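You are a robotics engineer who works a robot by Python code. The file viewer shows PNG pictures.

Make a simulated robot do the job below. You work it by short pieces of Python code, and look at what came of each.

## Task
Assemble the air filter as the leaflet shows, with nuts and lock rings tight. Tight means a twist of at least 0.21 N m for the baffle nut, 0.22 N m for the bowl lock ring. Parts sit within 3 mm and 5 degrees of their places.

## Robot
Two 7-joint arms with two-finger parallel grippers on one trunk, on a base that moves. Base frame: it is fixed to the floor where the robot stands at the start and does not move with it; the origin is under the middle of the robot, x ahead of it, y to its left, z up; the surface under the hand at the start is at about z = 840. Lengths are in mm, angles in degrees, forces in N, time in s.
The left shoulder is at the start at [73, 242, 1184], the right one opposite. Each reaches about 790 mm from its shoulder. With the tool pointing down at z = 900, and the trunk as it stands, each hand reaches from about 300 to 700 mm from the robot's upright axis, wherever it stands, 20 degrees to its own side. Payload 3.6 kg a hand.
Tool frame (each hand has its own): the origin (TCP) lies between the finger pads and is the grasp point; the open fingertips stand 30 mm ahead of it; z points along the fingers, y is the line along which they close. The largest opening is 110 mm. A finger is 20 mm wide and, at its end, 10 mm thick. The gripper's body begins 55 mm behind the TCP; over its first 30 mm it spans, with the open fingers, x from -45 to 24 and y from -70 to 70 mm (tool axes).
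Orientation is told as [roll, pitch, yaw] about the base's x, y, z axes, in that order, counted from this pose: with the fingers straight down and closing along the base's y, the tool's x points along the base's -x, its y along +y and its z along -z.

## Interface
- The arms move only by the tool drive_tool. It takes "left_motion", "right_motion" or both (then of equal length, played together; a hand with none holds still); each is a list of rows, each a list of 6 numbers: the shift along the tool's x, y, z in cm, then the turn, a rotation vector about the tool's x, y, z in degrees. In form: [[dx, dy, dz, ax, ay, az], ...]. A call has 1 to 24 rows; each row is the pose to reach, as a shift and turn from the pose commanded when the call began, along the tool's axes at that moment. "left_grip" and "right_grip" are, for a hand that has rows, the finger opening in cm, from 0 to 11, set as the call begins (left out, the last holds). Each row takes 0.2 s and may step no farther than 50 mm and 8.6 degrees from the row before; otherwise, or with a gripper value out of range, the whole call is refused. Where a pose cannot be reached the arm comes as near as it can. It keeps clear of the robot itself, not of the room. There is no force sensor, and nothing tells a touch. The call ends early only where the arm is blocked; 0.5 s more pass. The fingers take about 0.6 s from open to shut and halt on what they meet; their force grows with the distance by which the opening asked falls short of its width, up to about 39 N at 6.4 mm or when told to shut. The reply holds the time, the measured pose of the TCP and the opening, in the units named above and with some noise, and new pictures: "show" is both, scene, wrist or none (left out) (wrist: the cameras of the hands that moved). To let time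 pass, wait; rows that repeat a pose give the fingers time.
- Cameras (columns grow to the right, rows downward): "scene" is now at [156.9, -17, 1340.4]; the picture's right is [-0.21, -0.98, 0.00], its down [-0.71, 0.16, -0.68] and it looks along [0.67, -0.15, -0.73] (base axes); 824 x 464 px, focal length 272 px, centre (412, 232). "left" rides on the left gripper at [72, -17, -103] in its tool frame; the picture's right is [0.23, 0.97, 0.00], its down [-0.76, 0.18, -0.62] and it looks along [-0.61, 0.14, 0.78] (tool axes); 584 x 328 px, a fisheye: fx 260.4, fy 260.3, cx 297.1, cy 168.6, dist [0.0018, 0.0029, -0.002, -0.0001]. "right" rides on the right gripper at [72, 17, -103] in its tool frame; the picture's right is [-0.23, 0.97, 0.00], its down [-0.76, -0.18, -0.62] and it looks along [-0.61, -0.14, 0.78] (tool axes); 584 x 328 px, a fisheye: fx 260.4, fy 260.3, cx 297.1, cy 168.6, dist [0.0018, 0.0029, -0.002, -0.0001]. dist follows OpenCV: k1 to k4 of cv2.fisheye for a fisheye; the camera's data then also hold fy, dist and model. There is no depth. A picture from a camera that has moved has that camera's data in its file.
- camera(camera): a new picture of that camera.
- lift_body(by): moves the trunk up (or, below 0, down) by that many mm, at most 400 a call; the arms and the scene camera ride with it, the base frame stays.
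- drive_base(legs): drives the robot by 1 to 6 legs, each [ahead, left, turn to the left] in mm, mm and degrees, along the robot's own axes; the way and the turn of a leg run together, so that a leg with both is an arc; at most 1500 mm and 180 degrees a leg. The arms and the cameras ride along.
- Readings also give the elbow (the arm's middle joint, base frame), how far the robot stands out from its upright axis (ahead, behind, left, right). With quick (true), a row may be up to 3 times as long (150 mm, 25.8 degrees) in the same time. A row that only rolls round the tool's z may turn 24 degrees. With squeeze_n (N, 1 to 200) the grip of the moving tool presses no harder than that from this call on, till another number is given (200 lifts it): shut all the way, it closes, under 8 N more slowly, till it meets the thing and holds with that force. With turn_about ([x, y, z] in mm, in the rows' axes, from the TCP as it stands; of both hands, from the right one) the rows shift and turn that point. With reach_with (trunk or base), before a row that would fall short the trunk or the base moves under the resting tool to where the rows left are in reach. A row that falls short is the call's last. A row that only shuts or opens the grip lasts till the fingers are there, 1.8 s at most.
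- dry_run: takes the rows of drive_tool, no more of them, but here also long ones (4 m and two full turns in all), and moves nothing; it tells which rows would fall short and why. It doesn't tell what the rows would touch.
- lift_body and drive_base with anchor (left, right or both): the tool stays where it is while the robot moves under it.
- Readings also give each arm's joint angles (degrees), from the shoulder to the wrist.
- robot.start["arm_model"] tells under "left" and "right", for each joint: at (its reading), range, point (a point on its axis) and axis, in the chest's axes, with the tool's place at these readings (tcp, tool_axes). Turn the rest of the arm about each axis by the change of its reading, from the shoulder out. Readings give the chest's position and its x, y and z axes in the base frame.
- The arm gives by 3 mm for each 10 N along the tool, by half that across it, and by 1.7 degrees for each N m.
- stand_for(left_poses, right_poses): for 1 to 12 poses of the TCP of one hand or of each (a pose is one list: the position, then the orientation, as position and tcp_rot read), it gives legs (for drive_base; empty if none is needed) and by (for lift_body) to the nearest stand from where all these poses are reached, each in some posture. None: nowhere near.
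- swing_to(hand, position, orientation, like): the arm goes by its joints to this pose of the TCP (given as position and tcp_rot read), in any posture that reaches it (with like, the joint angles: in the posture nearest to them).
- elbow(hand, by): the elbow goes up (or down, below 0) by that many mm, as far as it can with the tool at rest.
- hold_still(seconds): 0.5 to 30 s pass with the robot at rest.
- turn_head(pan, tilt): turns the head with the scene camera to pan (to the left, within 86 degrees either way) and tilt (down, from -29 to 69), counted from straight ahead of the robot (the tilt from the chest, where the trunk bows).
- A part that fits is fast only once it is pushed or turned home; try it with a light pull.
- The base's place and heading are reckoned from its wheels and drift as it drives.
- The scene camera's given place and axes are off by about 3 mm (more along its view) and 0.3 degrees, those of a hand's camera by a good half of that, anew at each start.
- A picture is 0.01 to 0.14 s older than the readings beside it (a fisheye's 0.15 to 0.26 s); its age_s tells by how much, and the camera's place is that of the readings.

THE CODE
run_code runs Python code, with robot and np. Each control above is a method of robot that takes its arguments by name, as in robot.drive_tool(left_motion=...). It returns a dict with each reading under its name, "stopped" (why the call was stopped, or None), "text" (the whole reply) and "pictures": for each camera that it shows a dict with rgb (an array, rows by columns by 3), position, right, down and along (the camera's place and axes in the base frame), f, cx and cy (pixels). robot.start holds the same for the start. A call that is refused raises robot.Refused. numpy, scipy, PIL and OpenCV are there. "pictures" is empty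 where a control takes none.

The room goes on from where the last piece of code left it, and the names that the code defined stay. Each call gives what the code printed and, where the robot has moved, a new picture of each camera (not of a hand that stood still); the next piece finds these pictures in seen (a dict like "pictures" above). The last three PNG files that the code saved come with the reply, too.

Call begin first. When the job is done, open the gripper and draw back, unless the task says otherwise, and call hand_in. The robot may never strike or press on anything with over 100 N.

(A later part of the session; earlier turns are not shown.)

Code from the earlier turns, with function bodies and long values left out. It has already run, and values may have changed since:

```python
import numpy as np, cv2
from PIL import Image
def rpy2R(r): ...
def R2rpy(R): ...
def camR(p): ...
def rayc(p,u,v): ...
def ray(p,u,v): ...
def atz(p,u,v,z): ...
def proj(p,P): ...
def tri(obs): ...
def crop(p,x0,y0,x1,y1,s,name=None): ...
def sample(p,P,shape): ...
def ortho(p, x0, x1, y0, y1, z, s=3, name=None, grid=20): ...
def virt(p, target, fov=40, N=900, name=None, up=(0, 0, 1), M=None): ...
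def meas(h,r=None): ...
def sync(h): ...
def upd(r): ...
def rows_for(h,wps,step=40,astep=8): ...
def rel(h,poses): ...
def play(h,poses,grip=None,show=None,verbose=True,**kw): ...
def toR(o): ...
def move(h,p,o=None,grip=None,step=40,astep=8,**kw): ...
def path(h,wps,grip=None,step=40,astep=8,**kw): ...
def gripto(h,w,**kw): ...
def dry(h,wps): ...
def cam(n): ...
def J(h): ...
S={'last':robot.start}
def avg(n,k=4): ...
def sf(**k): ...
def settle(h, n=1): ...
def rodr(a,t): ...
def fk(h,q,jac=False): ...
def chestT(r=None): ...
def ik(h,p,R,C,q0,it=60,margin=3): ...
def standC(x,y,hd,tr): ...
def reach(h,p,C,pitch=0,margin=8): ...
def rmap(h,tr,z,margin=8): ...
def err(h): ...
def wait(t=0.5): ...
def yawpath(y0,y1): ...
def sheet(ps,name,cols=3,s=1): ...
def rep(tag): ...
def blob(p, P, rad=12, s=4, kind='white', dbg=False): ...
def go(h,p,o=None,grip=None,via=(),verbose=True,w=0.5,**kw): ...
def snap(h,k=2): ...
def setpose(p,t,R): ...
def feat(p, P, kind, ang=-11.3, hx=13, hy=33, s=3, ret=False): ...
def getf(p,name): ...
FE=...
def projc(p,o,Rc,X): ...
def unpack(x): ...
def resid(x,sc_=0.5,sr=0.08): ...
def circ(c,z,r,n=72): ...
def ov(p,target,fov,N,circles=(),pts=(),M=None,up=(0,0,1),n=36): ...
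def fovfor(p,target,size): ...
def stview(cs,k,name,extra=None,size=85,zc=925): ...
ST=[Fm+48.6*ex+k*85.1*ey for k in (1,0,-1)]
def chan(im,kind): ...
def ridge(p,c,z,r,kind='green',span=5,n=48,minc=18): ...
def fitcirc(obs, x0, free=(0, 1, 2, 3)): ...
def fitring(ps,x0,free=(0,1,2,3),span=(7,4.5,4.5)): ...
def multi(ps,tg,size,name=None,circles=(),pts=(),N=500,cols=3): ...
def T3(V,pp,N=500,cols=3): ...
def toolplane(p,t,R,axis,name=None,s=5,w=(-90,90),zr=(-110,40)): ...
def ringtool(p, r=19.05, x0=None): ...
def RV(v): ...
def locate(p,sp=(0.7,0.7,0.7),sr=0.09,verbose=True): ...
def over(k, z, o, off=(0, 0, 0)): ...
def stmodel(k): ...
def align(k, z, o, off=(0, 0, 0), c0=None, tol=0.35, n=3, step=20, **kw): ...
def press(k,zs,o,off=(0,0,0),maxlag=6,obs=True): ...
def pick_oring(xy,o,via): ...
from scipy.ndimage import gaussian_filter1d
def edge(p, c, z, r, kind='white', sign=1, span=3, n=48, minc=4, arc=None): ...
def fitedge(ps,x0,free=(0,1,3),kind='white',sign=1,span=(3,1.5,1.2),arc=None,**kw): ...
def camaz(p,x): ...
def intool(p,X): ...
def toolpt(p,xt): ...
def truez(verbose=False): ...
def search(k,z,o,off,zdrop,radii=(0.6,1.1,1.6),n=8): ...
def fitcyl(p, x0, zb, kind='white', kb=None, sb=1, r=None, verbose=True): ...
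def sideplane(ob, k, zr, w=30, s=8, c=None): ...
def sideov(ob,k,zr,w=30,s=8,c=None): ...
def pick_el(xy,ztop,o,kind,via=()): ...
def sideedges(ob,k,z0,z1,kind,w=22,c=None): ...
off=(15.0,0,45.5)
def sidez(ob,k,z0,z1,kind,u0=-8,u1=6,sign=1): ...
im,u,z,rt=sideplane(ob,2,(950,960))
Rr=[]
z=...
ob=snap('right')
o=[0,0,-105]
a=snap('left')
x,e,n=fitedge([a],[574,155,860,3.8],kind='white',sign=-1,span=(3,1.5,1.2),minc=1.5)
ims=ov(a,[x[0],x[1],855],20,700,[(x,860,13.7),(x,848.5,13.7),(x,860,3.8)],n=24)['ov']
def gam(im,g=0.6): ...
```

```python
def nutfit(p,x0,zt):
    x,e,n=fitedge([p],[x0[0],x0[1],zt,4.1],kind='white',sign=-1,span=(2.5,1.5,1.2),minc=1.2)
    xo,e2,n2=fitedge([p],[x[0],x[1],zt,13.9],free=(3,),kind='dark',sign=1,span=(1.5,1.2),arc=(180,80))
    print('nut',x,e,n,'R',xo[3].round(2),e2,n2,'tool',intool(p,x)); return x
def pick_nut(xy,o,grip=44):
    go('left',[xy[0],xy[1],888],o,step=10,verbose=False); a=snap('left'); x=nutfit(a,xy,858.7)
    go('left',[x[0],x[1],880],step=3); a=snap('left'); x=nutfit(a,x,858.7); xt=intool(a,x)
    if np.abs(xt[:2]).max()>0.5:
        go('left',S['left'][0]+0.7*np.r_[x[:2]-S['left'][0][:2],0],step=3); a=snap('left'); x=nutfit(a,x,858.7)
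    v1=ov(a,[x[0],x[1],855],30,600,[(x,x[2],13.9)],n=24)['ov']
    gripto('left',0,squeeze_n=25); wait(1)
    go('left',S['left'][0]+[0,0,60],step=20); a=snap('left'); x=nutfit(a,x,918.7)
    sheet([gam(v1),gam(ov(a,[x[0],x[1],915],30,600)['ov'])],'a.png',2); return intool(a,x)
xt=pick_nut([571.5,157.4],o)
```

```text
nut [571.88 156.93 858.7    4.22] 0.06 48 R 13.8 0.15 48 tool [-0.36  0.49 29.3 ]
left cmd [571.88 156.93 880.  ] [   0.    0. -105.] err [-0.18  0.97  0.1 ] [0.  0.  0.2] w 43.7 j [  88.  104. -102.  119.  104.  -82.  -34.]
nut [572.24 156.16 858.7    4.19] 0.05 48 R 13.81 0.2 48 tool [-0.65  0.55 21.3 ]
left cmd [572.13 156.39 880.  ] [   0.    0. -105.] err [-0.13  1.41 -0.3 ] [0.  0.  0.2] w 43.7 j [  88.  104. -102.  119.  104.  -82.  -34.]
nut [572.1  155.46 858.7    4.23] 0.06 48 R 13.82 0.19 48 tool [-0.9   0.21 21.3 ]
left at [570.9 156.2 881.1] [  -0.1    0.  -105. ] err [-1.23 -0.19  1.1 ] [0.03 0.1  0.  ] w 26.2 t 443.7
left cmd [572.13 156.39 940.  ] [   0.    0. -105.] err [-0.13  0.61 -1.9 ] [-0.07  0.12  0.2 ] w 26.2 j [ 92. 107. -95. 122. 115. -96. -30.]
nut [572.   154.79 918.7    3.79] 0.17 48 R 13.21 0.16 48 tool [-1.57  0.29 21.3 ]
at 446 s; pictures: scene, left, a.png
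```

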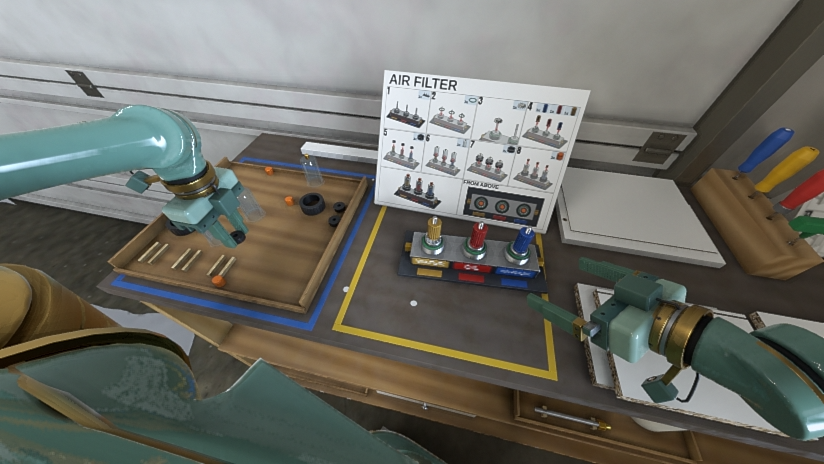

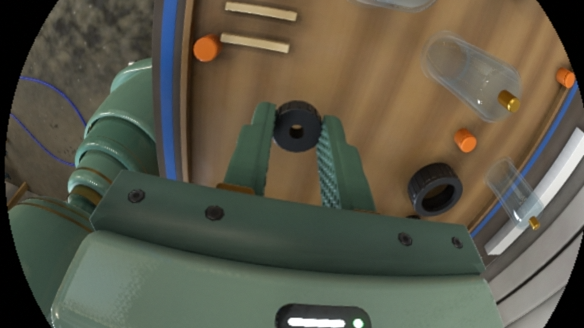

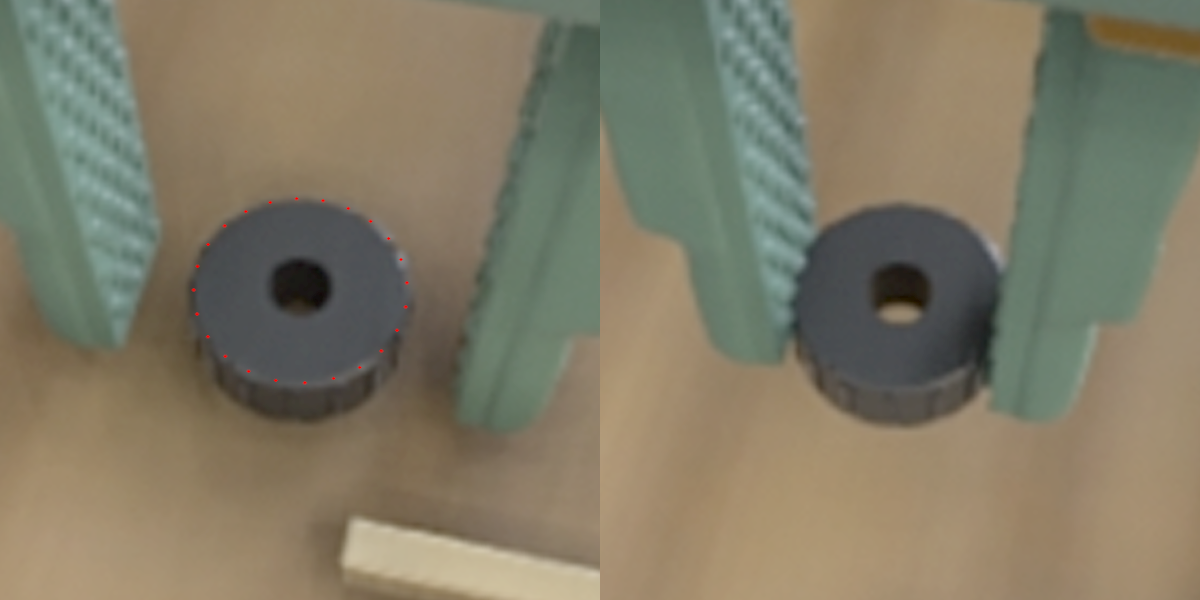

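```python
o=[0,0,-49.5]; off=(-1.0,0.2,0)
go('left',over(0,1025,o,off),o,via=[([572,156,1025],[0,0,-105]),([570,-60,1030],o)],w=0)
go('left',over(0,1006,o,off),o,step=5,w=0,verbose=False)
p=align(0,1002,o,off,step=2,tol=0.35,n=2); ob=snap('right',4)
print('nut',sideedges(ob,0,970,973,'dark'),'element',sideedges(ob,0,925,945,'yellow'))
tg=[*ST[0][:2],970]
sheet([gam(ov(p,tg,24,720,[(ST[0],966,3)],n=24)['ov']),sideov(ob,0,(935,995),30,12)],'a.png',2)
```

```text
left cmd [ 559.67 -231.   1025.  ] [  0.    0.  -49.5] err [ 0.23 -3.1   0.4 ] [0.  0.  0.1] w 26.2 j [  96.   38.  -79.  104.  132. -123.   90.]
 align z 1002 e [-0.33 -0.28  0.12] rot [0.01 0.01 0.04]
nut (np.float64(-15.45), np.float64(12.71), np.float64(-1.37)) element (np.float64(-12.52), np.float64(11.36), np.float64(-0.58))
at 452 s; pictures: scene, left, a.png
```

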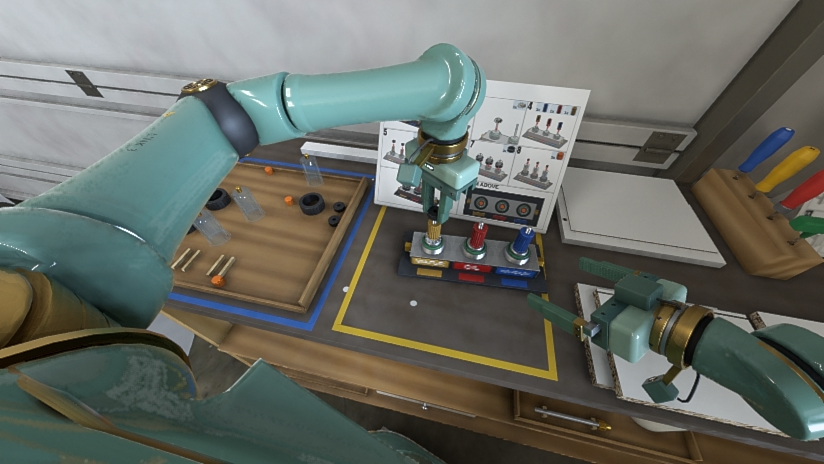

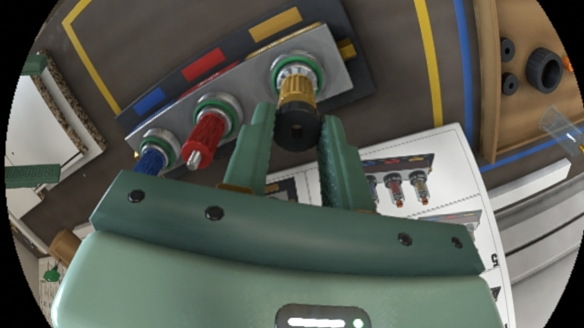

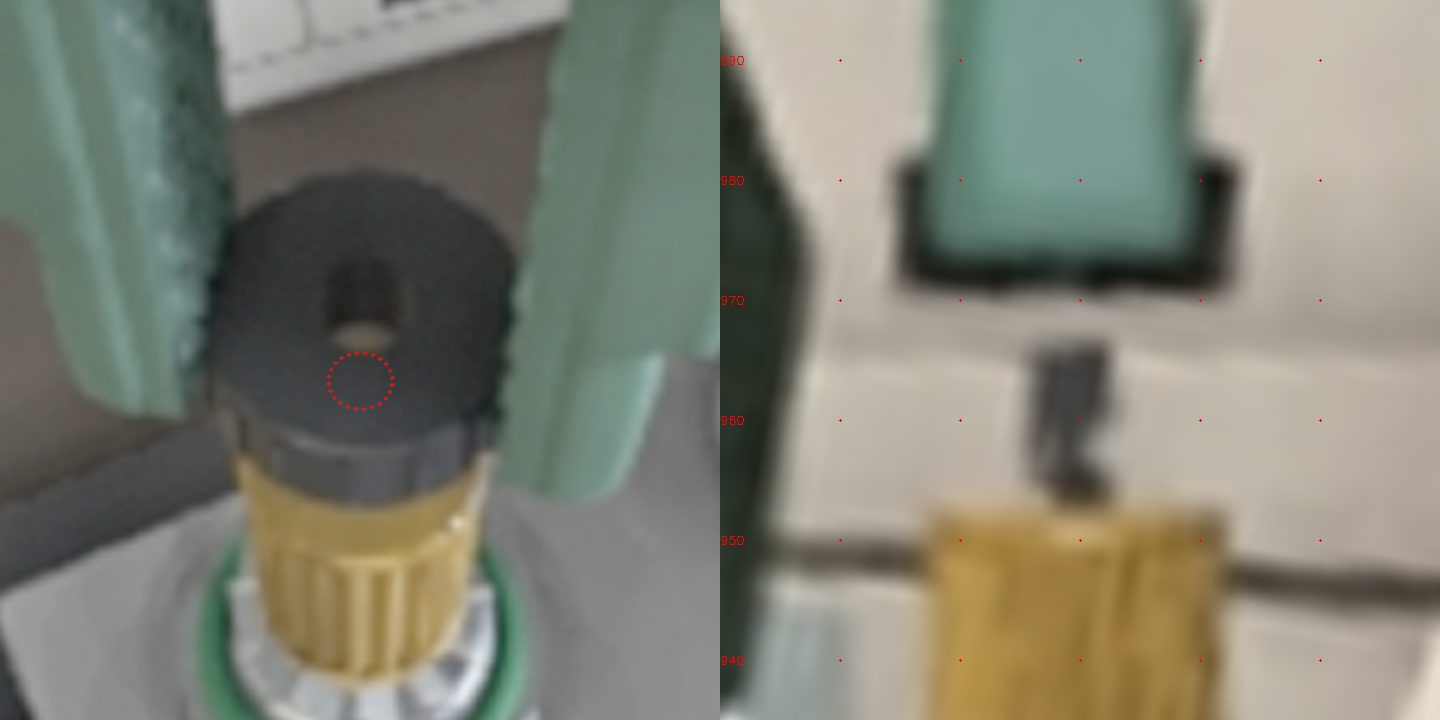

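```python
off=(-0.7,0.1,0); S['c'][:2]+=[0.2,0.15]
L,Rr=press(0,[999,997,995,993,991,989,987,985],o,off,maxlag=1.8)
sheet([sideov(q,0,(940,1000),22,8) for q in Rr[-4:]],'a.png',4)
```

```text
z 999 true z 999.4 read z 999.3 e [-0.12 -0.22  0.36] rot [0.04 0.   0.05] w 26.2
 z 997 true z 997.2 read z 996.2 e [0.1  0.02 0.22] rot [ 0.03 -0.    0.07] w 26.2
 z 995 true z 995.7 read z 994.8 e [ 0.29 -0.17  0.72] rot [ 0.02 -0.01  0.06] w 26.2
 z 993 true z 993.0 read z 993.5 e [ 0.28 -0.15  0.01] rot [ 0.04 -0.01  0.07] w 26.2
 z 991 true z 991.3 read z 991.0 e [-0.2  -0.33  0.34] rot [0.02 0.01 0.06] w 26.2
 z 989 true z 990.0 read z 989.9 e [-0.11 -0.05  0.98] rot [0.02 0.01 0.06] w 26.2
 z 987 true z 988.7 read z 988.5 e [-0.31 -0.22  1.67] rot [0.02 0.01 0.08] w 26.2
 z 985 true z 988.6 read z 988.4 e [-0.31 -0.24  3.64] rot [0.02 0.01 0.07] w 26.2
at 461 s; pictures: scene, left, a.png
```

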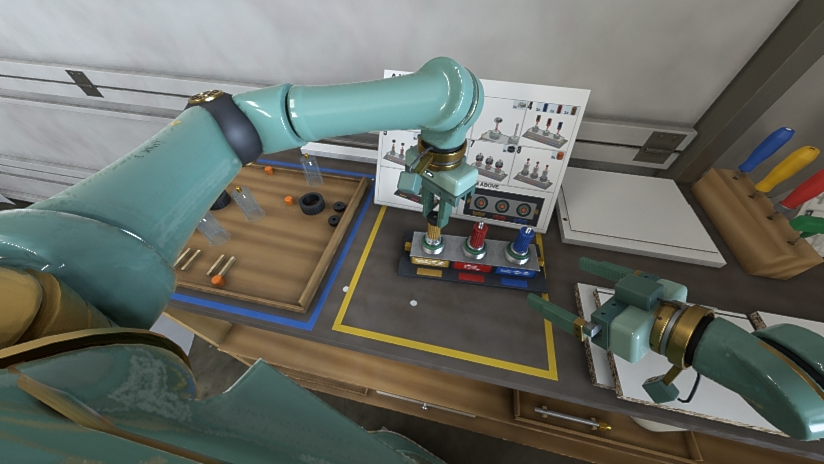

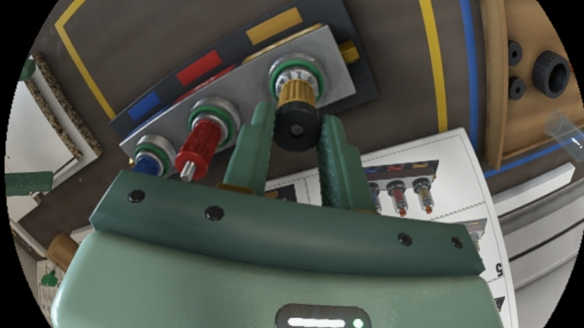

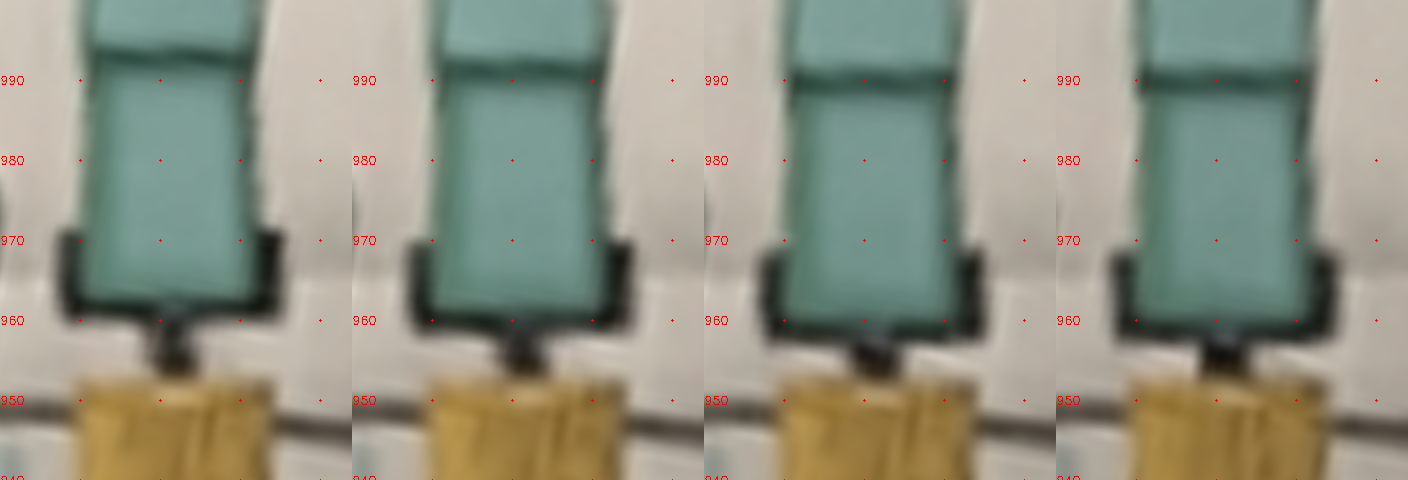

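```python
def turn(k,y0,y1,z0,z1,off,c=None,astep=8,pitch=0,w=0.5):
    n=int(np.ceil(abs(y1-y0)/astep)); c=S['c'] if c is None else c
    poses=[(over(k,z0+(z1-z0)*i/n,[0,pitch,y0+(y1-y0)*i/n],off)+c,rpy2R([0,pitch,y0+(y1-y0)*i/n])) for i in range(1,n+1)]
    r=play('left',poses,verbose=False); S['tgt']=poses[-1]
    if w: wait(w)
    return r
def state(k,tag='',side=None,kk=1):
    p=snap('left',kk); t0,R0_=p['cmd']
    nf=sum(getf(p,f) is not None for f in FE)
    locate2(p)
    e,ea=err('left')
    print(tag,'yaw %.1f'%R2rpy(R0_)[2],'cmdz %.1f'%t0[2],'nf',nf,'vis',p['d'][:3],'rot',p['d'][3:],'| read',e,'lag %.2f'%ea[2],'w',p['w'],'j7',J('left')[6])
    return p
def locate2(p,sp=(1.2,1.2,3),sr=(0.12,0.12,2.0)):
    return locate(p,sp=sp,sr=np.array(sr),verbose=False)
S['c']=np.array([0.,0.,0.])
go('left',over(0,986.8,o,off),o,verbose=False); state(0,'start')
Rr=[snap('right')]
yaw=-49.5; z=986.8
for dy in (30,30,60,60):
    turn(0,yaw,yaw-dy,z,z-dy/360*1.5,off); yaw-=dy; z-=dy/360*1.5
    if S['stop']: break
    p=state(0); Rr.append(snap('right'))
    if abs(err('left')[1][2])>0.8: break
sheet([sideov(q,0,(940,1000),22,8) for q in Rr],'a.png',5)
```

```text
start yaw -49.5 cmdz 986.8 nf 3 vis [-0.41 -0.21  1.88] rot [0.03 0.01 0.09] | read [-0.54  0.06  1.6 ] lag -0.10 w 26.2 j7 88.6
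 yaw -79.5 cmdz 986.7 nf 3 vis [-0.68 -0.27  1.84] rot [0.02 0.01 0.22] | read [-0.85 -0.14  1.62] lag 0.10 w 26.2 j7 61.1
 yaw -109.5 cmdz 986.5 nf 2 vis [-0.85  0.09  1.85] rot [0.   0.02 0.45] | read [-1.11 -0.16  1.65] lag 0.30 w 26.2 j7 34.9
 yaw -169.5 cmdz 986.3 nf 1 vis [-0.57  0.26  2.71] rot [ 0.01  0.02 -0.17] | read [-1.64  0.2   1.7 ] lag -0.20 w 26.2 j7 -19.2
 yaw 130.5 cmdz 986.0 nf 0 vis [0. 0. 0.] rot [0. 0. 0.] | read [-0.4   0.8   1.15] lag -0.20 w 26.2 j7 -80.6
at 470 s; pictures: scene, left, a.png
```

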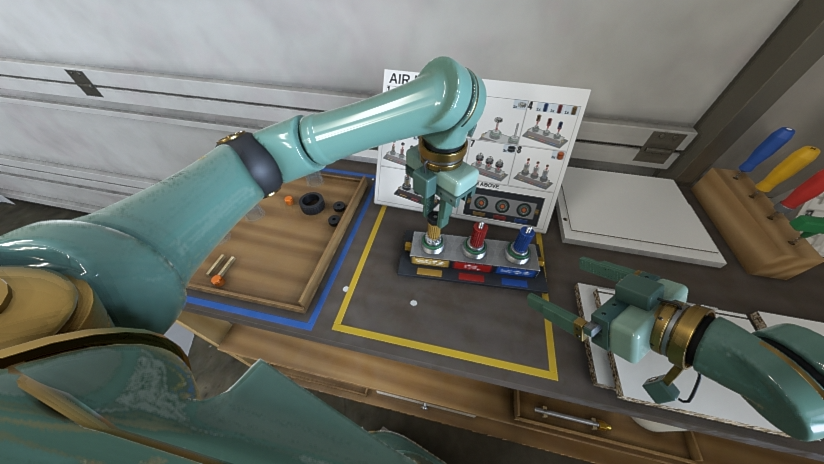

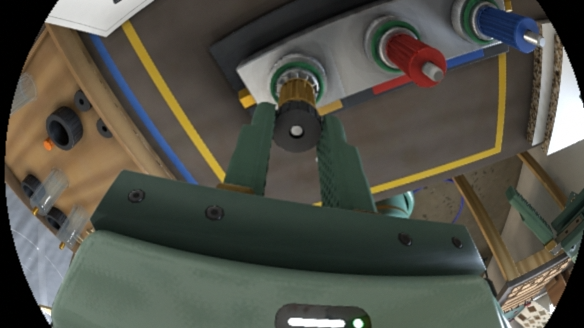

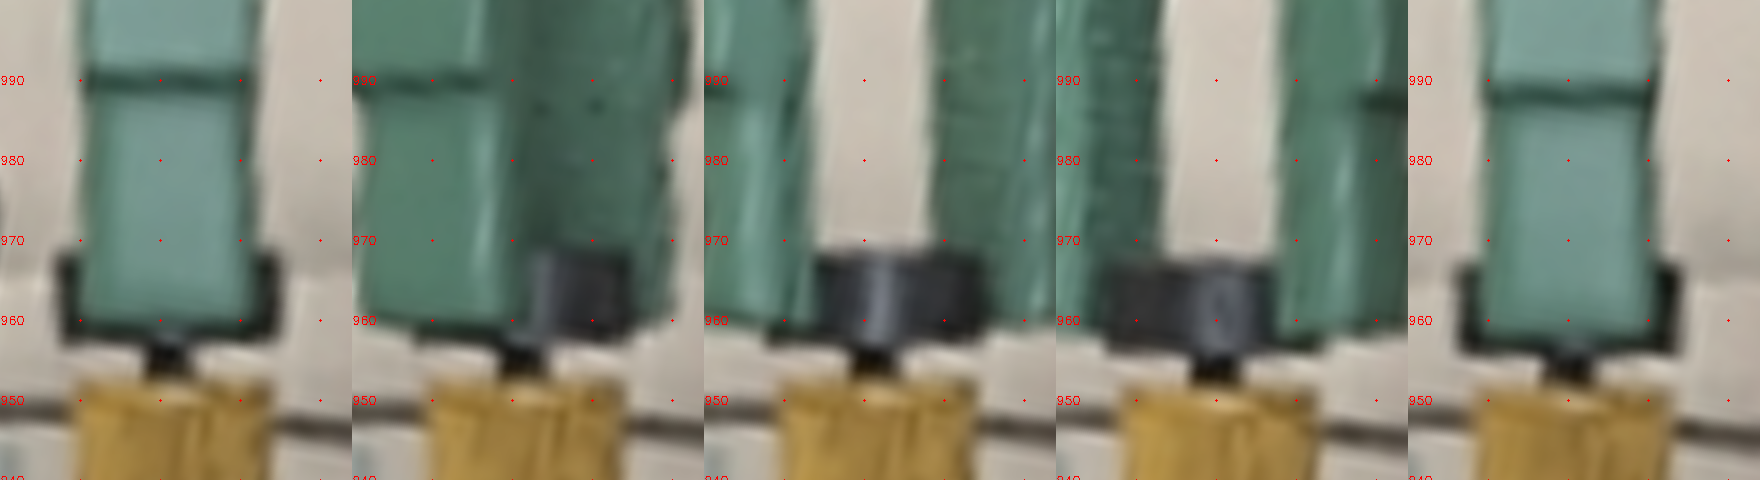

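```python
def gap(ob,k):
    im,u,z,rt=sideplane(ob,k,(942,972),20,8); m=((u>-11.5)&(u<-7))|((u>4)&(u<8.5))
    f=im.astype(float)[:,m].mean(1); lum=f.mean(1)
    kind=['yellow','red','blue'][k]; col=chan(im,kind)[:,m].mean(1)
    g=gaussian_filter1d(col,3,order=1); ze=z[np.argmax(g)]
    g2=gaussian_filter1d(lum,3,order=1); g2[z>962]=0; zn=z[np.argmax(g2)]
    return round(ze,1),round(zn,1),round(zn-ze,1)
def regrip(k,y_from,y_to,z,sq,open_=40,dz=0.0):
    o=[0,0,y_from]; gripto('left',open_,verbose=False); wait(0.5)
    turn(k,y_from,y_to,S['left'][0][2],z,(0,0,0),c=np.zeros(3),astep=8.4,w=0.5)
    if S['stop']: return
    p=snap('left',1); nf=sum(getf(p,f) is not None for f in FE); locate(p,verbose=False); print(' regrip nf',nf,'d',p['d'])
    gripto('left',0,squeeze_n=sq,verbose=False); wait(0.8)
turn(0,yaw,-289.5,z,z-0.25,off); yaw=-289.5; state(0); print(gap(snap('right'),0))
regrip(0,yaw,10,987,8); yaw=10; off=(0,0,0); z=987
state(0,'gripped')
Rr=[]
for dy in (100,100,100):
    z1=z-dy/360*1.5-(1.0 if yaw==10 else 0)
    turn(0,yaw,yaw-dy,z,z1,off); yaw-=dy; z=z1
    if S['stop']: break
    p=state(0); Rr.append(snap('right')); print(gap(Rr[-1],0))
    if abs(err('left')[1][2])>0.8: break
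sheet([sideov(q,0,(940,1000),22,8) for q in Rr],'a.png',3)
```

```text
yaw 70.5 cmdz 985.8 nf 2 vis [-0.21  0.93  1.59] rot [ 0.02  0.   -0.27] | read [0.17 1.02 1.2 ] lag -0.10 w 26.2 j7 -140.5
(np.float64(951.1), np.float64(955.2), np.float64(4.1))
 regrip nf 1 d [ 0.3  -0.56 -0.06 -0.02 -0.01  0.01]
gripped yaw 10.0 cmdz 987.0 nf 1 vis [-0.36  0.21  0.01] rot [ 0.    0.01 -0.32] | read [-0.17 -0.37  1.2 ] lag -0.10 w 27.8 j7 129.9
 yaw -90.0 cmdz 985.6 nf 2 vis [-0.89  0.25  1.23] rot [ 0.    0.02 -0.02] | read [-1.37 -1.17  1.82] lag -0.30 w 27.7 j7 38.8
(np.float64(951.1), np.float64(954.9), np.float64(3.8))
 yaw 170.0 cmdz 985.2 nf 0 vis [0. 0. 0.] rot [0. 0. 0.] | read [-2.07  0.63  2.23] lag -0.20 w 27.7 j7 -52.9
(np.float64(951.0), np.float64(954.5), np.float64(3.5))
 yaw 70.0 cmdz 984.8 nf 2 vis [-0.56  0.07  1.71] rot [ 0.    0.02 -0.05] | read [-1.17  0.13  1.25] lag 0.00 w 27.3 j7 -141.2
(np.float64(951.1), np.float64(954.4), np.float64(3.2))
at 494 s; pictures: scene, left, a.png
```

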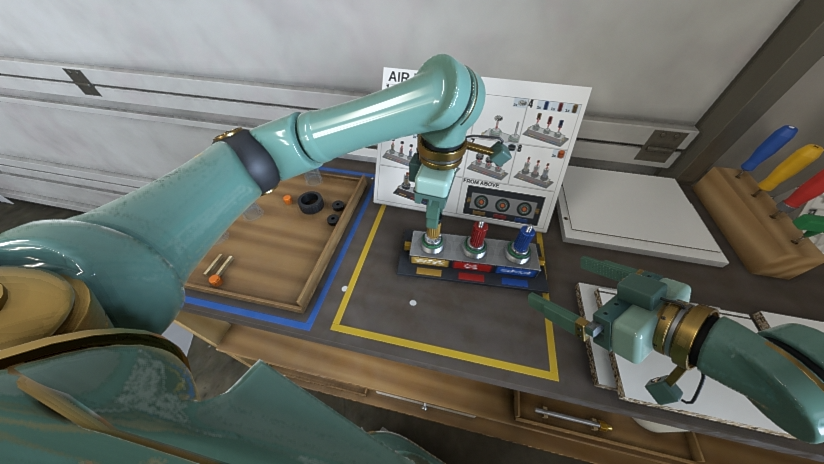

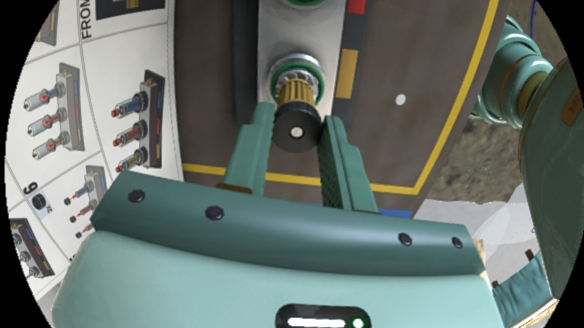

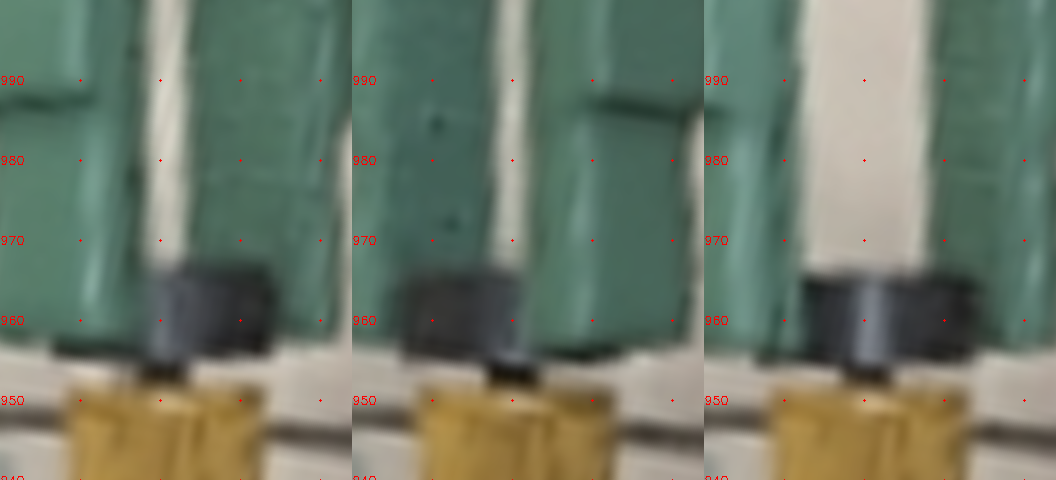

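```python
def stroke(k,z,sq,y0=10,steps=(100,100,100),pitch=1.25,maxlag=0.7,bias=1.0):
    global yaw
    regrip(k,yaw,y0,z,sq); yaw=y0; out=[]
    if S['stop']: return out,z
    for i,dy in enumerate(steps):
        z1=z-dy/360*pitch-(bias if i==0 else 0)
        turn(k,yaw,yaw-dy,z,z1,(0,0,0)); yaw-=dy; z=z1
        if S['stop']: break
        p=state(k); q=snap('right'); out.append((p,q)); print('   gap',gap(q,k))
        if abs(err('left')[1][2])>maxlag: print('LAG'); break
    return out,z+bias
O,z=stroke(0,986.0,8)
O2,z=stroke(0,z,8)
sheet([sideov(q,0,(940,980),22,7) for p,q in O+O2],'a.png',6)
```

```text
regrip nf 1 d [-0.44 -0.61 -0.13 -0.02  0.02  0.01]
 yaw -90.0 cmdz 984.7 nf 2 vis [-0.51  0.44  1.09] rot [0.01 0.01 0.19] | read [ 0.13 -0.37  2.05] lag -0.00 w 27.9 j7 38.7
   gap (np.float64(951.1), np.float64(954.2), np.float64(3.1))
 yaw 170.0 cmdz 984.3 nf 0 vis [0. 0. 0.] rot [0. 0. 0.] | read [0.63 0.33 1.79] lag -0.00 w 27.9 j7 -53.5
   gap (np.float64(951.2), np.float64(953.9), np.float64(2.6))
 yaw 70.0 cmdz 984.0 nf 2 vis [-0.64  0.42  2.29] rot [ 0.01  0.02 -0.18] | read [1.03 0.43 1.74] lag 0.00 w 27.8 j7 -141.7
   gap (np.float64(951.1), np.float64(953.5), np.float64(2.4))
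 regrip nf 1 d [ 0.3  -0.37 -0.03 -0.01 -0.01  0.  ]
 yaw -90.0 cmdz 983.6 nf 2 vis [-0.39 -0.25  2.15] rot [-0.01  0.01  0.09] | read [ 0.13 -0.07  1.69] lag -0.00 w 27.4 j7 38.4
   gap (np.float64(951.0), np.float64(953.0), np.float64(2.0))
 yaw 170.0 cmdz 983.3 nf 0 vis [0. 0. 0.] rot [0. 0. 0.] | read [-1.87 -0.67  2.24] lag 0.00 w 27.1 j7 -53.5
   gap (np.float64(951.1), np.float64(952.2), np.float64(1.1))
 yaw 70.0 cmdz 982.9 nf 2 vis [-0.42  0.7   2.17] rot [ 0.02  0.01 -0.31] | read [-1.37 -0.57  2.08] lag -0.20 w 27.0 j7 -142.1
   gap (np.float64(951.9), np.float64(952.1), np.float64(0.2))
at 538 s; pictures: scene, a.png
```

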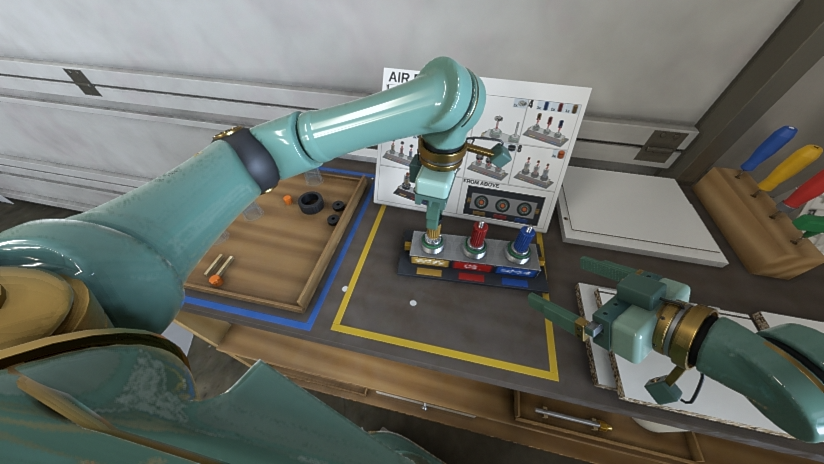

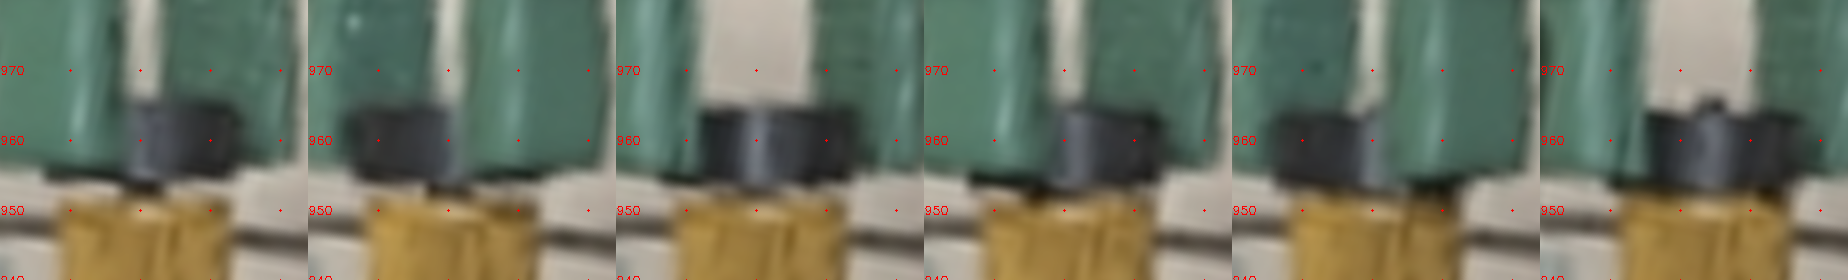

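```python
def knurl(p,zt=26.5,r=14,name=None):
    # unrolled side of the held nut, in tool azimuth (0 = toward the camera)
    t,R=p['pose']; a=np.radians(np.arange(-75,55,0.25)); zz=np.arange(zt-7,zt+7,0.125)
    Z,A=np.meshgrid(zz,a,indexing='ij'); P=np.c_[(r*np.cos(A)).ravel(),(r*np.sin(A)).ravel(),Z.ravel()]
    return sample(p,t+P@R.T,Z.shape)
def fine(k,z,steps,maxlag=0.75,pitch=1.25):
    global yaw
    out=[]
    for dy in steps:
        z1=z-dy/360*pitch; turn(k,yaw,yaw-dy,z,z1,(0,0,0),astep=5); yaw-=dy; z=z1
        if S['stop']: break
        p=state(k,kk=2); out.append(p)
        if p['d'][5]>maxlag or err('left')[1][2]>maxlag+0.25: print('LAG'); break
    return out,z
regrip(0,yaw,-15,984.2,15); yaw=-15; p0=state(0,'gripped',kk=2)
F_,z=fine(0,983.6,[20,20,20,20,20])
sheet([np.clip(knurl(p).astype(float)*3,0,255).astype(np.uint8) for p in [p0]+F_],'a.png',1)
```

```text
regrip nf 3 d [-0.43  0.42  0.48  0.02  0.02 -0.08]
gripped yaw -15.0 cmdz 984.2 nf 3 vis [-0.77 -0.03  1.56] rot [ 0.01  0.02 -0.1 ] | read [-0.97 -0.07  0.9 ] lag -0.10 w 27.8 j7 106.9
 yaw -35.0 cmdz 983.5 nf 3 vis [-0.93  0.06  2.1 ] rot [0.04 0.02 0.19] | read [-0.97 -0.17  1.47] lag 0.20 w 27.8 j7 88.8
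 yaw -55.0 cmdz 983.5 nf 3 vis [-0.28  0.    1.73] rot [0.03 0.   0.14] | read [-1.17 -0.27  1.44] lag 0.10 w 27.8 j7 70.7
 yaw -75.0 cmdz 983.4 nf 3 vis [-0.34  0.08  1.85] rot [ 0.04  0.   -0.01] | read [-1.27 -0.27  1.41] lag -0.10 w 27.8 j7 52.2
 yaw -95.0 cmdz 983.3 nf 3 vis [-0.31  0.22  1.78] rot [-0.03 -0.    0.01] | read [-1.37 -0.27  1.48] lag -0.10 w 27.8 j7 33.8
 yaw -115.0 cmdz 983.3 nf 2 vis [-0.51 -0.01  1.3 ] rot [0.   0.01 0.11] | read [-1.37 -0.27  1.45] lag 0.10 w 27.8 j7 15.5
at 557 s; pictures: scene, left, a.png
```

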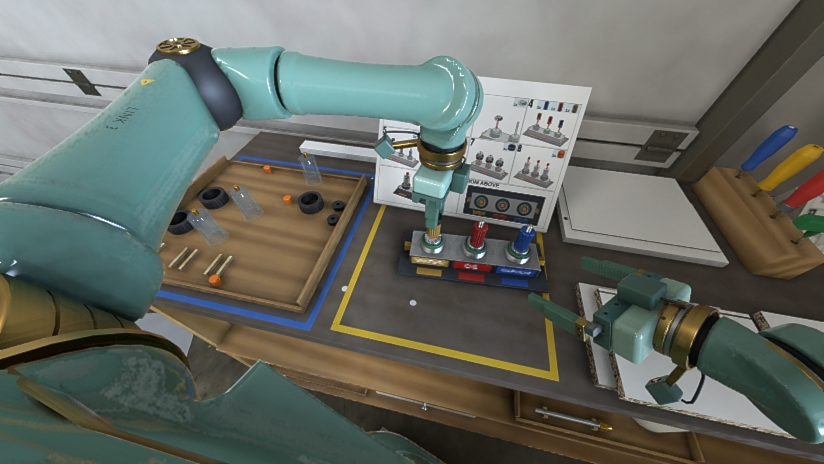

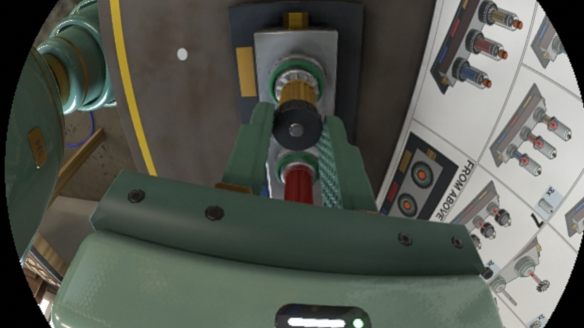

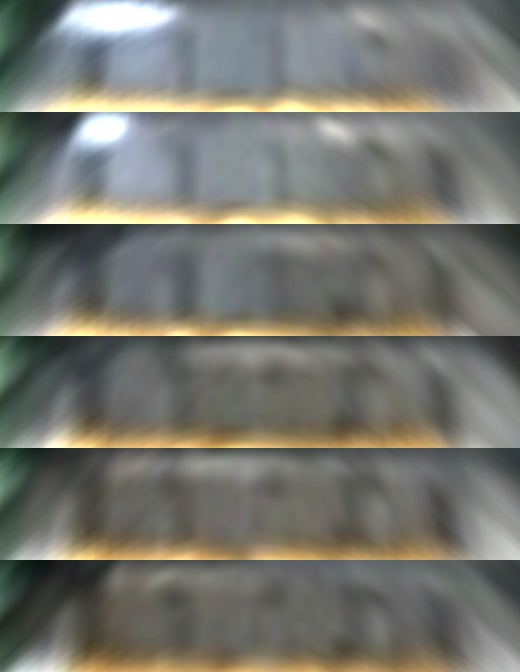

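```python
def kn(ps,name='a.png',**kw): sheet([np.clip(knurl(p,**kw).astype(float)*3,0,255).astype(np.uint8) for p in ps],name,1)
regrip(0,yaw,-10,984.2,15); yaw=-10; p0=state(0,'gripped',kk=2)
F_,z=fine(0,983.6,[15,15,15,15,15,15,15],maxlag=0.6)
kn([p0]+F_); q=snap('right'); print(gap(q,0))
```

```text
regrip nf 1 d [ 0.18 -0.77 -0.02 -0.03 -0.01  0.01]
gripped yaw -10.0 cmdz 984.2 nf 1 vis [-0.46  0.12 -0.26] rot [ 0.    0.01 -0.08] | read [-0.67 -1.27  0.7 ] lag 0.10 w 27.4 j7 111.6
 yaw -25.0 cmdz 983.5 nf 3 vis [-0.52  0.43  0.81] rot [ 0.06  0.   -0.01] | read [-0.77 -1.47  1.35] lag 0.10 w 27.4 j7 97.9
 yaw -40.0 cmdz 983.5 nf 3 vis [-0.76  0.05  1.1 ] rot [ 0.04  0.01 -0.13] | read [-0.67 -1.47  1.2 ] lag -0.30 w 27.4 j7 84.0
 yaw -55.0 cmdz 983.4 nf 3 vis [-0.69  0.27  0.57] rot [0.05 0.01 0.32] | read [-0.77 -1.57  1.26] lag 0.40 w 27.4 j7 70.7
 yaw -70.0 cmdz 983.4 nf 3 vis [-0.74  0.05  0.89] rot [0.06 0.01 0.2 ] | read [-0.87 -1.57  1.21] lag 0.10 w 27.4 j7 56.9
 yaw -85.0 cmdz 983.3 nf 2 vis [-0.72  0.47  1.31] rot [0.   0.02 0.01] | read [-0.97 -1.67  1.16] lag 0.00 w 27.4 j7 42.9
 yaw -100.0 cmdz 983.3 nf 2 vis [-0.69  0.42  1.41] rot [0.01 0.02 0.32] | read [-1.07 -1.67  1.21] lag 0.20 w 27.4 j7 29.4
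 yaw -115.0 cmdz 983.2 nf 2 vis [-0.71  0.54  1.16] rot [0.01 0.02 0.07] | read [-0.57 -1.07  0.06] lag -0.10 w 27.4 j7 15.4
(np.float64(951.8), np.float64(951.8), np.float64(0.0))
at 573 s; pictures: scene, a.png
```

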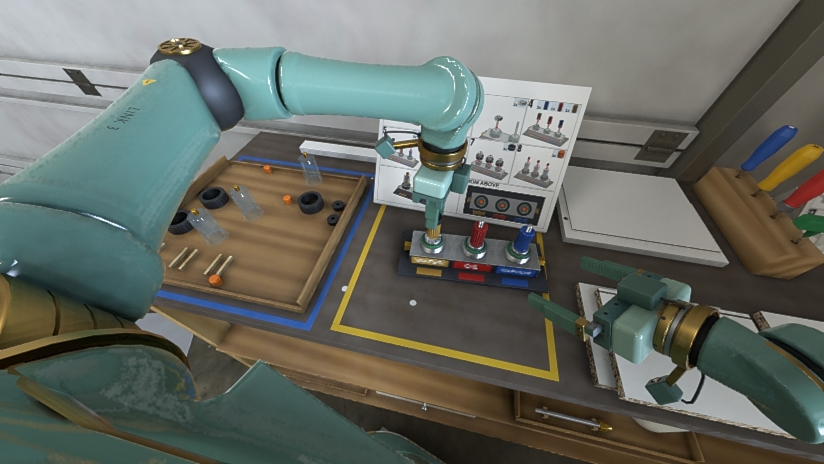

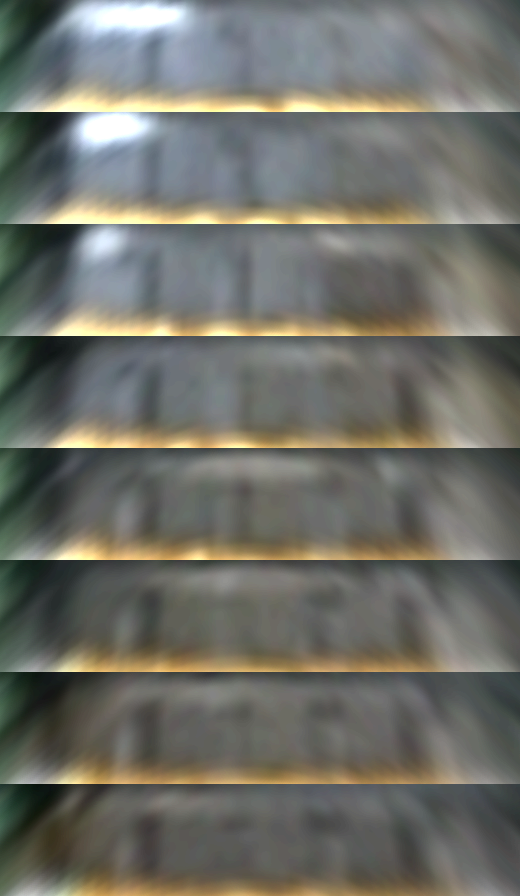

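```python
regrip(0,yaw,-15,984.0,15); yaw=-15; p0=state(0,'gripped',kk=2)
F_,z=fine(0,983.4,[15,15,15,15,15,15,15],maxlag=0.6)
kn([p0]+F_); q=snap('right'); Image.fromarray(sideov(q,0,(930,980),22,10)).save('b.png')
```

```text
regrip nf 3 d [-0.22  0.69  0.24  0.03  0.01  0.04]
gripped yaw -15.0 cmdz 984.0 nf 3 vis [ 0.14 -0.04 -0.09] rot [ 0.02 -0.01  0.04] | read [-0.47 -0.77  0.1 ] lag 0.10 w 26.9 j7 107.1
 yaw -30.0 cmdz 983.3 nf 3 vis [ 0.39 -0.18 -0.04] rot [ 0.05 -0.02  0.07] | read [-0.77 -0.97  0.75] lag 0.10 w 26.9 j7 93.7
 yaw -45.0 cmdz 983.3 nf 3 vis [-0.61  0.15  0.36] rot [ 0.06  0.   -0.04] | read [-0.97  0.23  0.5 ] lag -0.10 w 26.6 j7 79.7
 yaw -60.0 cmdz 983.2 nf 3 vis [-0.85  0.31  0.62] rot [ 0.05  0.01 -0.1 ] | read [-0.87  0.23  0.46] lag -0.30 w 26.6 j7 65.7
 yaw -75.0 cmdz 983.2 nf 3 vis [-0.79  0.38  0.49] rot [0.06 0.01 0.14] | read [-0.97  0.13  0.51] lag -0.10 w 26.6 j7 52.2
 yaw -90.0 cmdz 983.1 nf 2 vis [-0.75  0.92  0.93] rot [0.01 0.02 0.36] | read [-0.87  0.13  0.46] lag 0.10 w 26.6 j7 38.5
 yaw -105.0 cmdz 983.1 nf 2 vis [-0.86  0.51  0.93] rot [0.01 0.02 0.29] | read [-0.87  0.03  0.51] lag 0.10 w 26.5 j7 24.6
 yaw -120.0 cmdz 983.0 nf 2 vis [-0.66  0.78  1.1 ] rot [0.02 0.02 0.62] | read [-1.07 -0.17  0.56] lag 0.40 w 26.6 j7 11.1
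LAG
at 590 s; pictures: scene, left, a.png, b.png
```

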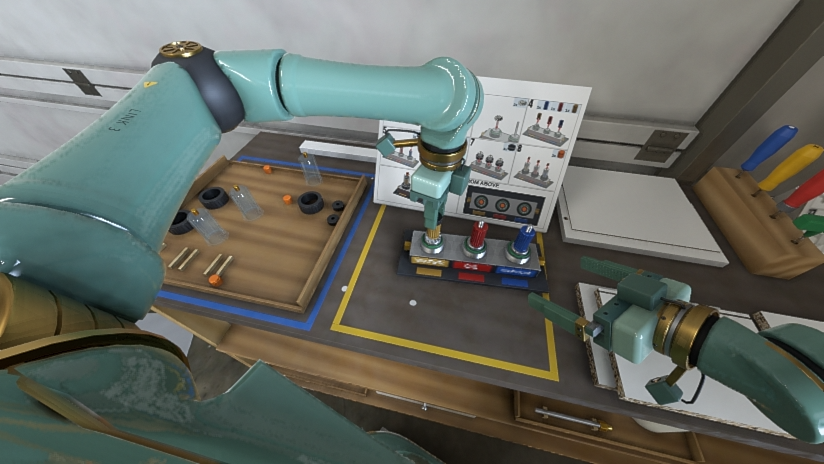

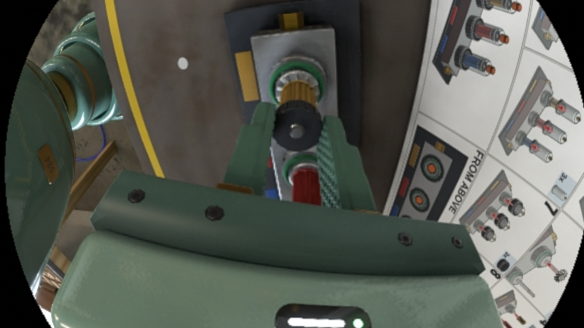

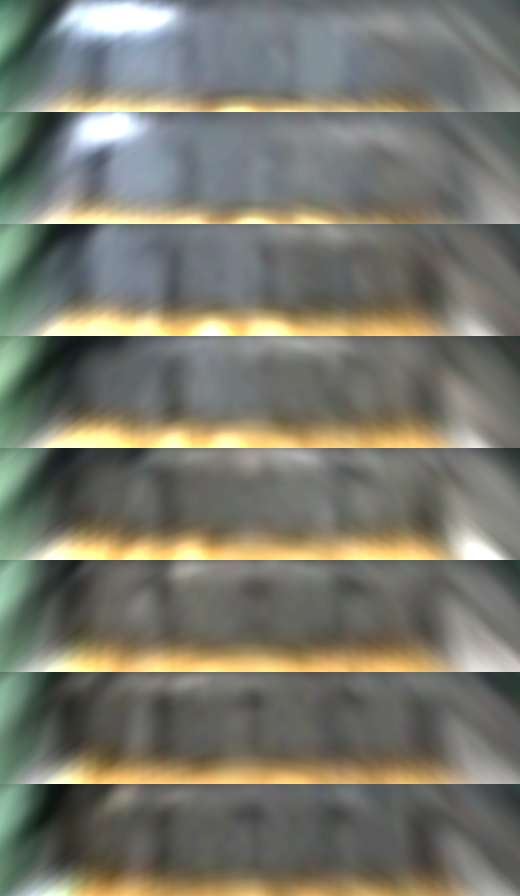

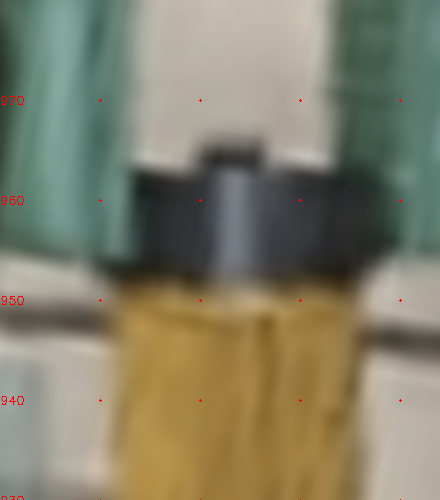

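```python
F2,z=fine(0,z,[8,8,8,8],maxlag=0.9)
kn(F_[-1:]+F2)
```

```text
yaw -128.0 cmdz 983.0 nf 2 vis [-0.43  0.09  1.22] rot [0.   0.01 0.13] | read [-1.27 -0.17  0.49] lag 0.20 w 26.5 j7 3.8
 yaw -136.0 cmdz 983.0 nf 1 vis [-0.5   0.13  1.81] rot [0.01 0.02 0.36] | read [-1.17 -0.07  0.52] lag 0.30 w 26.7 j7 -3.8
 yaw -144.0 cmdz 983.0 nf 1 vis [-0.36  0.15  1.4 ] rot [ 0.01  0.01 -0.03] | read [-1.07  0.03  0.55] lag 0.10 w 27.1 j7 -11.2
 yaw -152.0 cmdz 982.9 nf 1 vis [-0.43  0.14  1.77] rot [0.01 0.02 0.16] | read [-1.17  0.03  0.48] lag -0.10 w 27.6 j7 -18.9
at 595 s; pictures: scene, left, a.png
```

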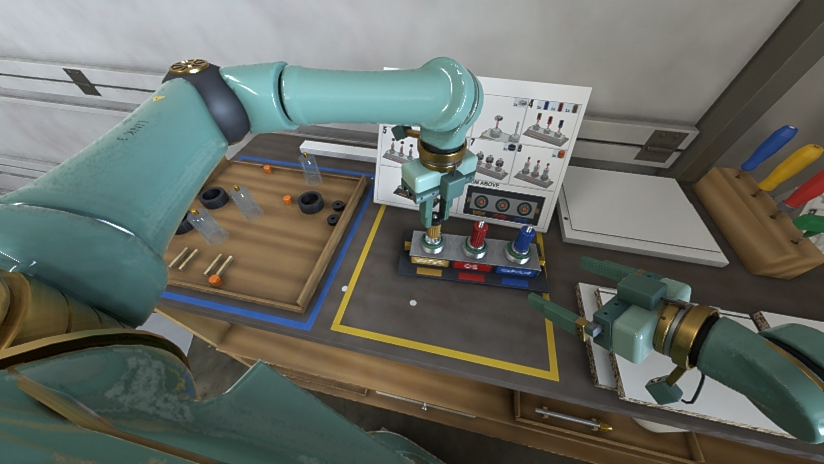

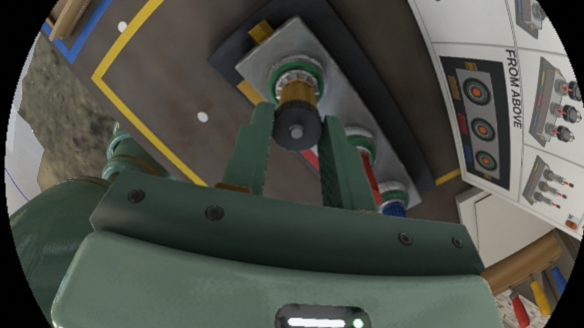

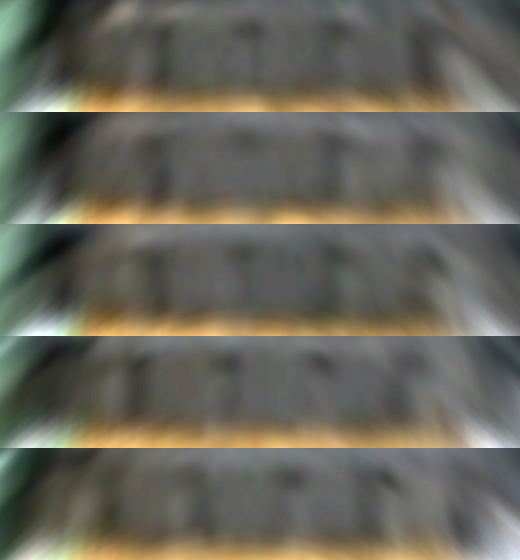

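```python
def phase(p,n=16,**kw):
    im=knurl(p,**kw).astype(float).mean(2)[30:75].mean(0); a=np.arange(-75,55,0.25)
    f=im-gaussian_filter1d(im,40); w=np.exp(-((a+10)/38)**4)
    c=(w*f*np.exp(-1j*np.radians(a)*n)).sum(); return round(-np.degrees(np.angle(-c))/n,1),round(abs(c)/w.sum(),2)
def springback(k,open_=40):
    a=snap('left',3); locate2(a); ra=err('left')[1][2]
    gripto('left',open_,verbose=False); wait(0.7)
    b=snap('left',3); locate2(b); rb=err('left')[1][2]
    print('springback vis %.2f (%.2f -> %.2f) read %.2f  => %.2f Nm'%(a['d'][5]-b['d'][5],a['d'][5],b['d'][5],ra-rb,(a['d'][5]-b['d'][5])/1.7),a['d'][:3],b['d'][:3])
print([phase(p) for p in F_[-1:]+F2])
regrip(0,yaw,-20,984.0,26); yaw=-20; p0=state(0,'gripped',kk=2)
F_,z=fine(0,984.0,[6,6,6,6,6,6],maxlag=1.1)
print([phase(p) for p in [p0]+F_]); kn([p0]+F_)
springback(0)
```

```text
[(np.float64(9.2), np.float64(0.86)), (np.float64(8.1), np.float64(1.04)), (np.float64(8.6), np.float64(1.09)), (np.float64(5.0), np.float64(0.76)), (np.float64(-3.2), np.float64(1.06))]
 regrip nf 3 d [-0.5  -0.22 -0.23  0.03  0.01  0.01]
gripped yaw -20.0 cmdz 984.0 nf 3 vis [-0.39 -0.05 -0.07] rot [ 0.04  0.   -0.11] | read [-0.67 -0.97  0.3 ] lag -0.10 w 27.3 j7 102.3
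 yaw -26.0 cmdz 984.0 nf 3 vis [ 0.21 -0.03 -0.4 ] rot [ 0.05 -0.02  0.03] | read [-0.47 -1.07 -1.18] lag -0.10 w 26.6 j7 96.9
 yaw -32.0 cmdz 984.0 nf 3 vis [-0.13  0.13 -0.64] rot [ 0.08 -0.01  0.42] | read [-0.77 -0.97 -1.16] lag 0.40 w 26.3 j7 91.8
 yaw -38.0 cmdz 983.9 nf 3 vis [-0.08 -0.07 -0.72] rot [ 0.07 -0.01  0.53] | read [-0.67 -1.17 -1.14] lag 0.40 w 26.3 j7 86.4
 yaw -44.0 cmdz 983.9 nf 3 vis [-0.16 -0.11 -0.77] rot [ 0.08 -0.01  0.38] | read [-0.67 -1.27 -1.12] lag 0.40 w 26.3 j7 80.7
 yaw -50.0 cmdz 983.9 nf 3 vis [-0.12 -0.02 -1.05] rot [ 0.06 -0.01  0.56] | read [-0.67 -1.37 -1.1 ] lag 0.40 w 26.4 j7 75.4
 yaw -56.0 cmdz 983.9 nf 3 vis [-0.17 -0.39 -0.09] rot [ 0.03 -0.    0.64] | read [-0.77 -1.37 -1.07] lag 0.40 w 26.4 j7 69.9
[(np.float64(-4.5), np.float64(1.29)), (np.float64(-9.8), np.float64(1.29)), (np.float64(7.3), np.float64(1.13)), (np.float64(7.1), np.float64(1.25)), (np.float64(6.6), np.float64(1.3)), (np.float64(6.6), np.float64(0.82)), (np.float64(7.3), np.float64(0.84))]
springback vis 0.76 (0.64 -> -0.12) read 0.60  => 0.45 Nm [-0.17 -0.38 -0.07] [-0.6  -0.18 -0.47]
at 611 s; pictures: scene, left, a.png
```

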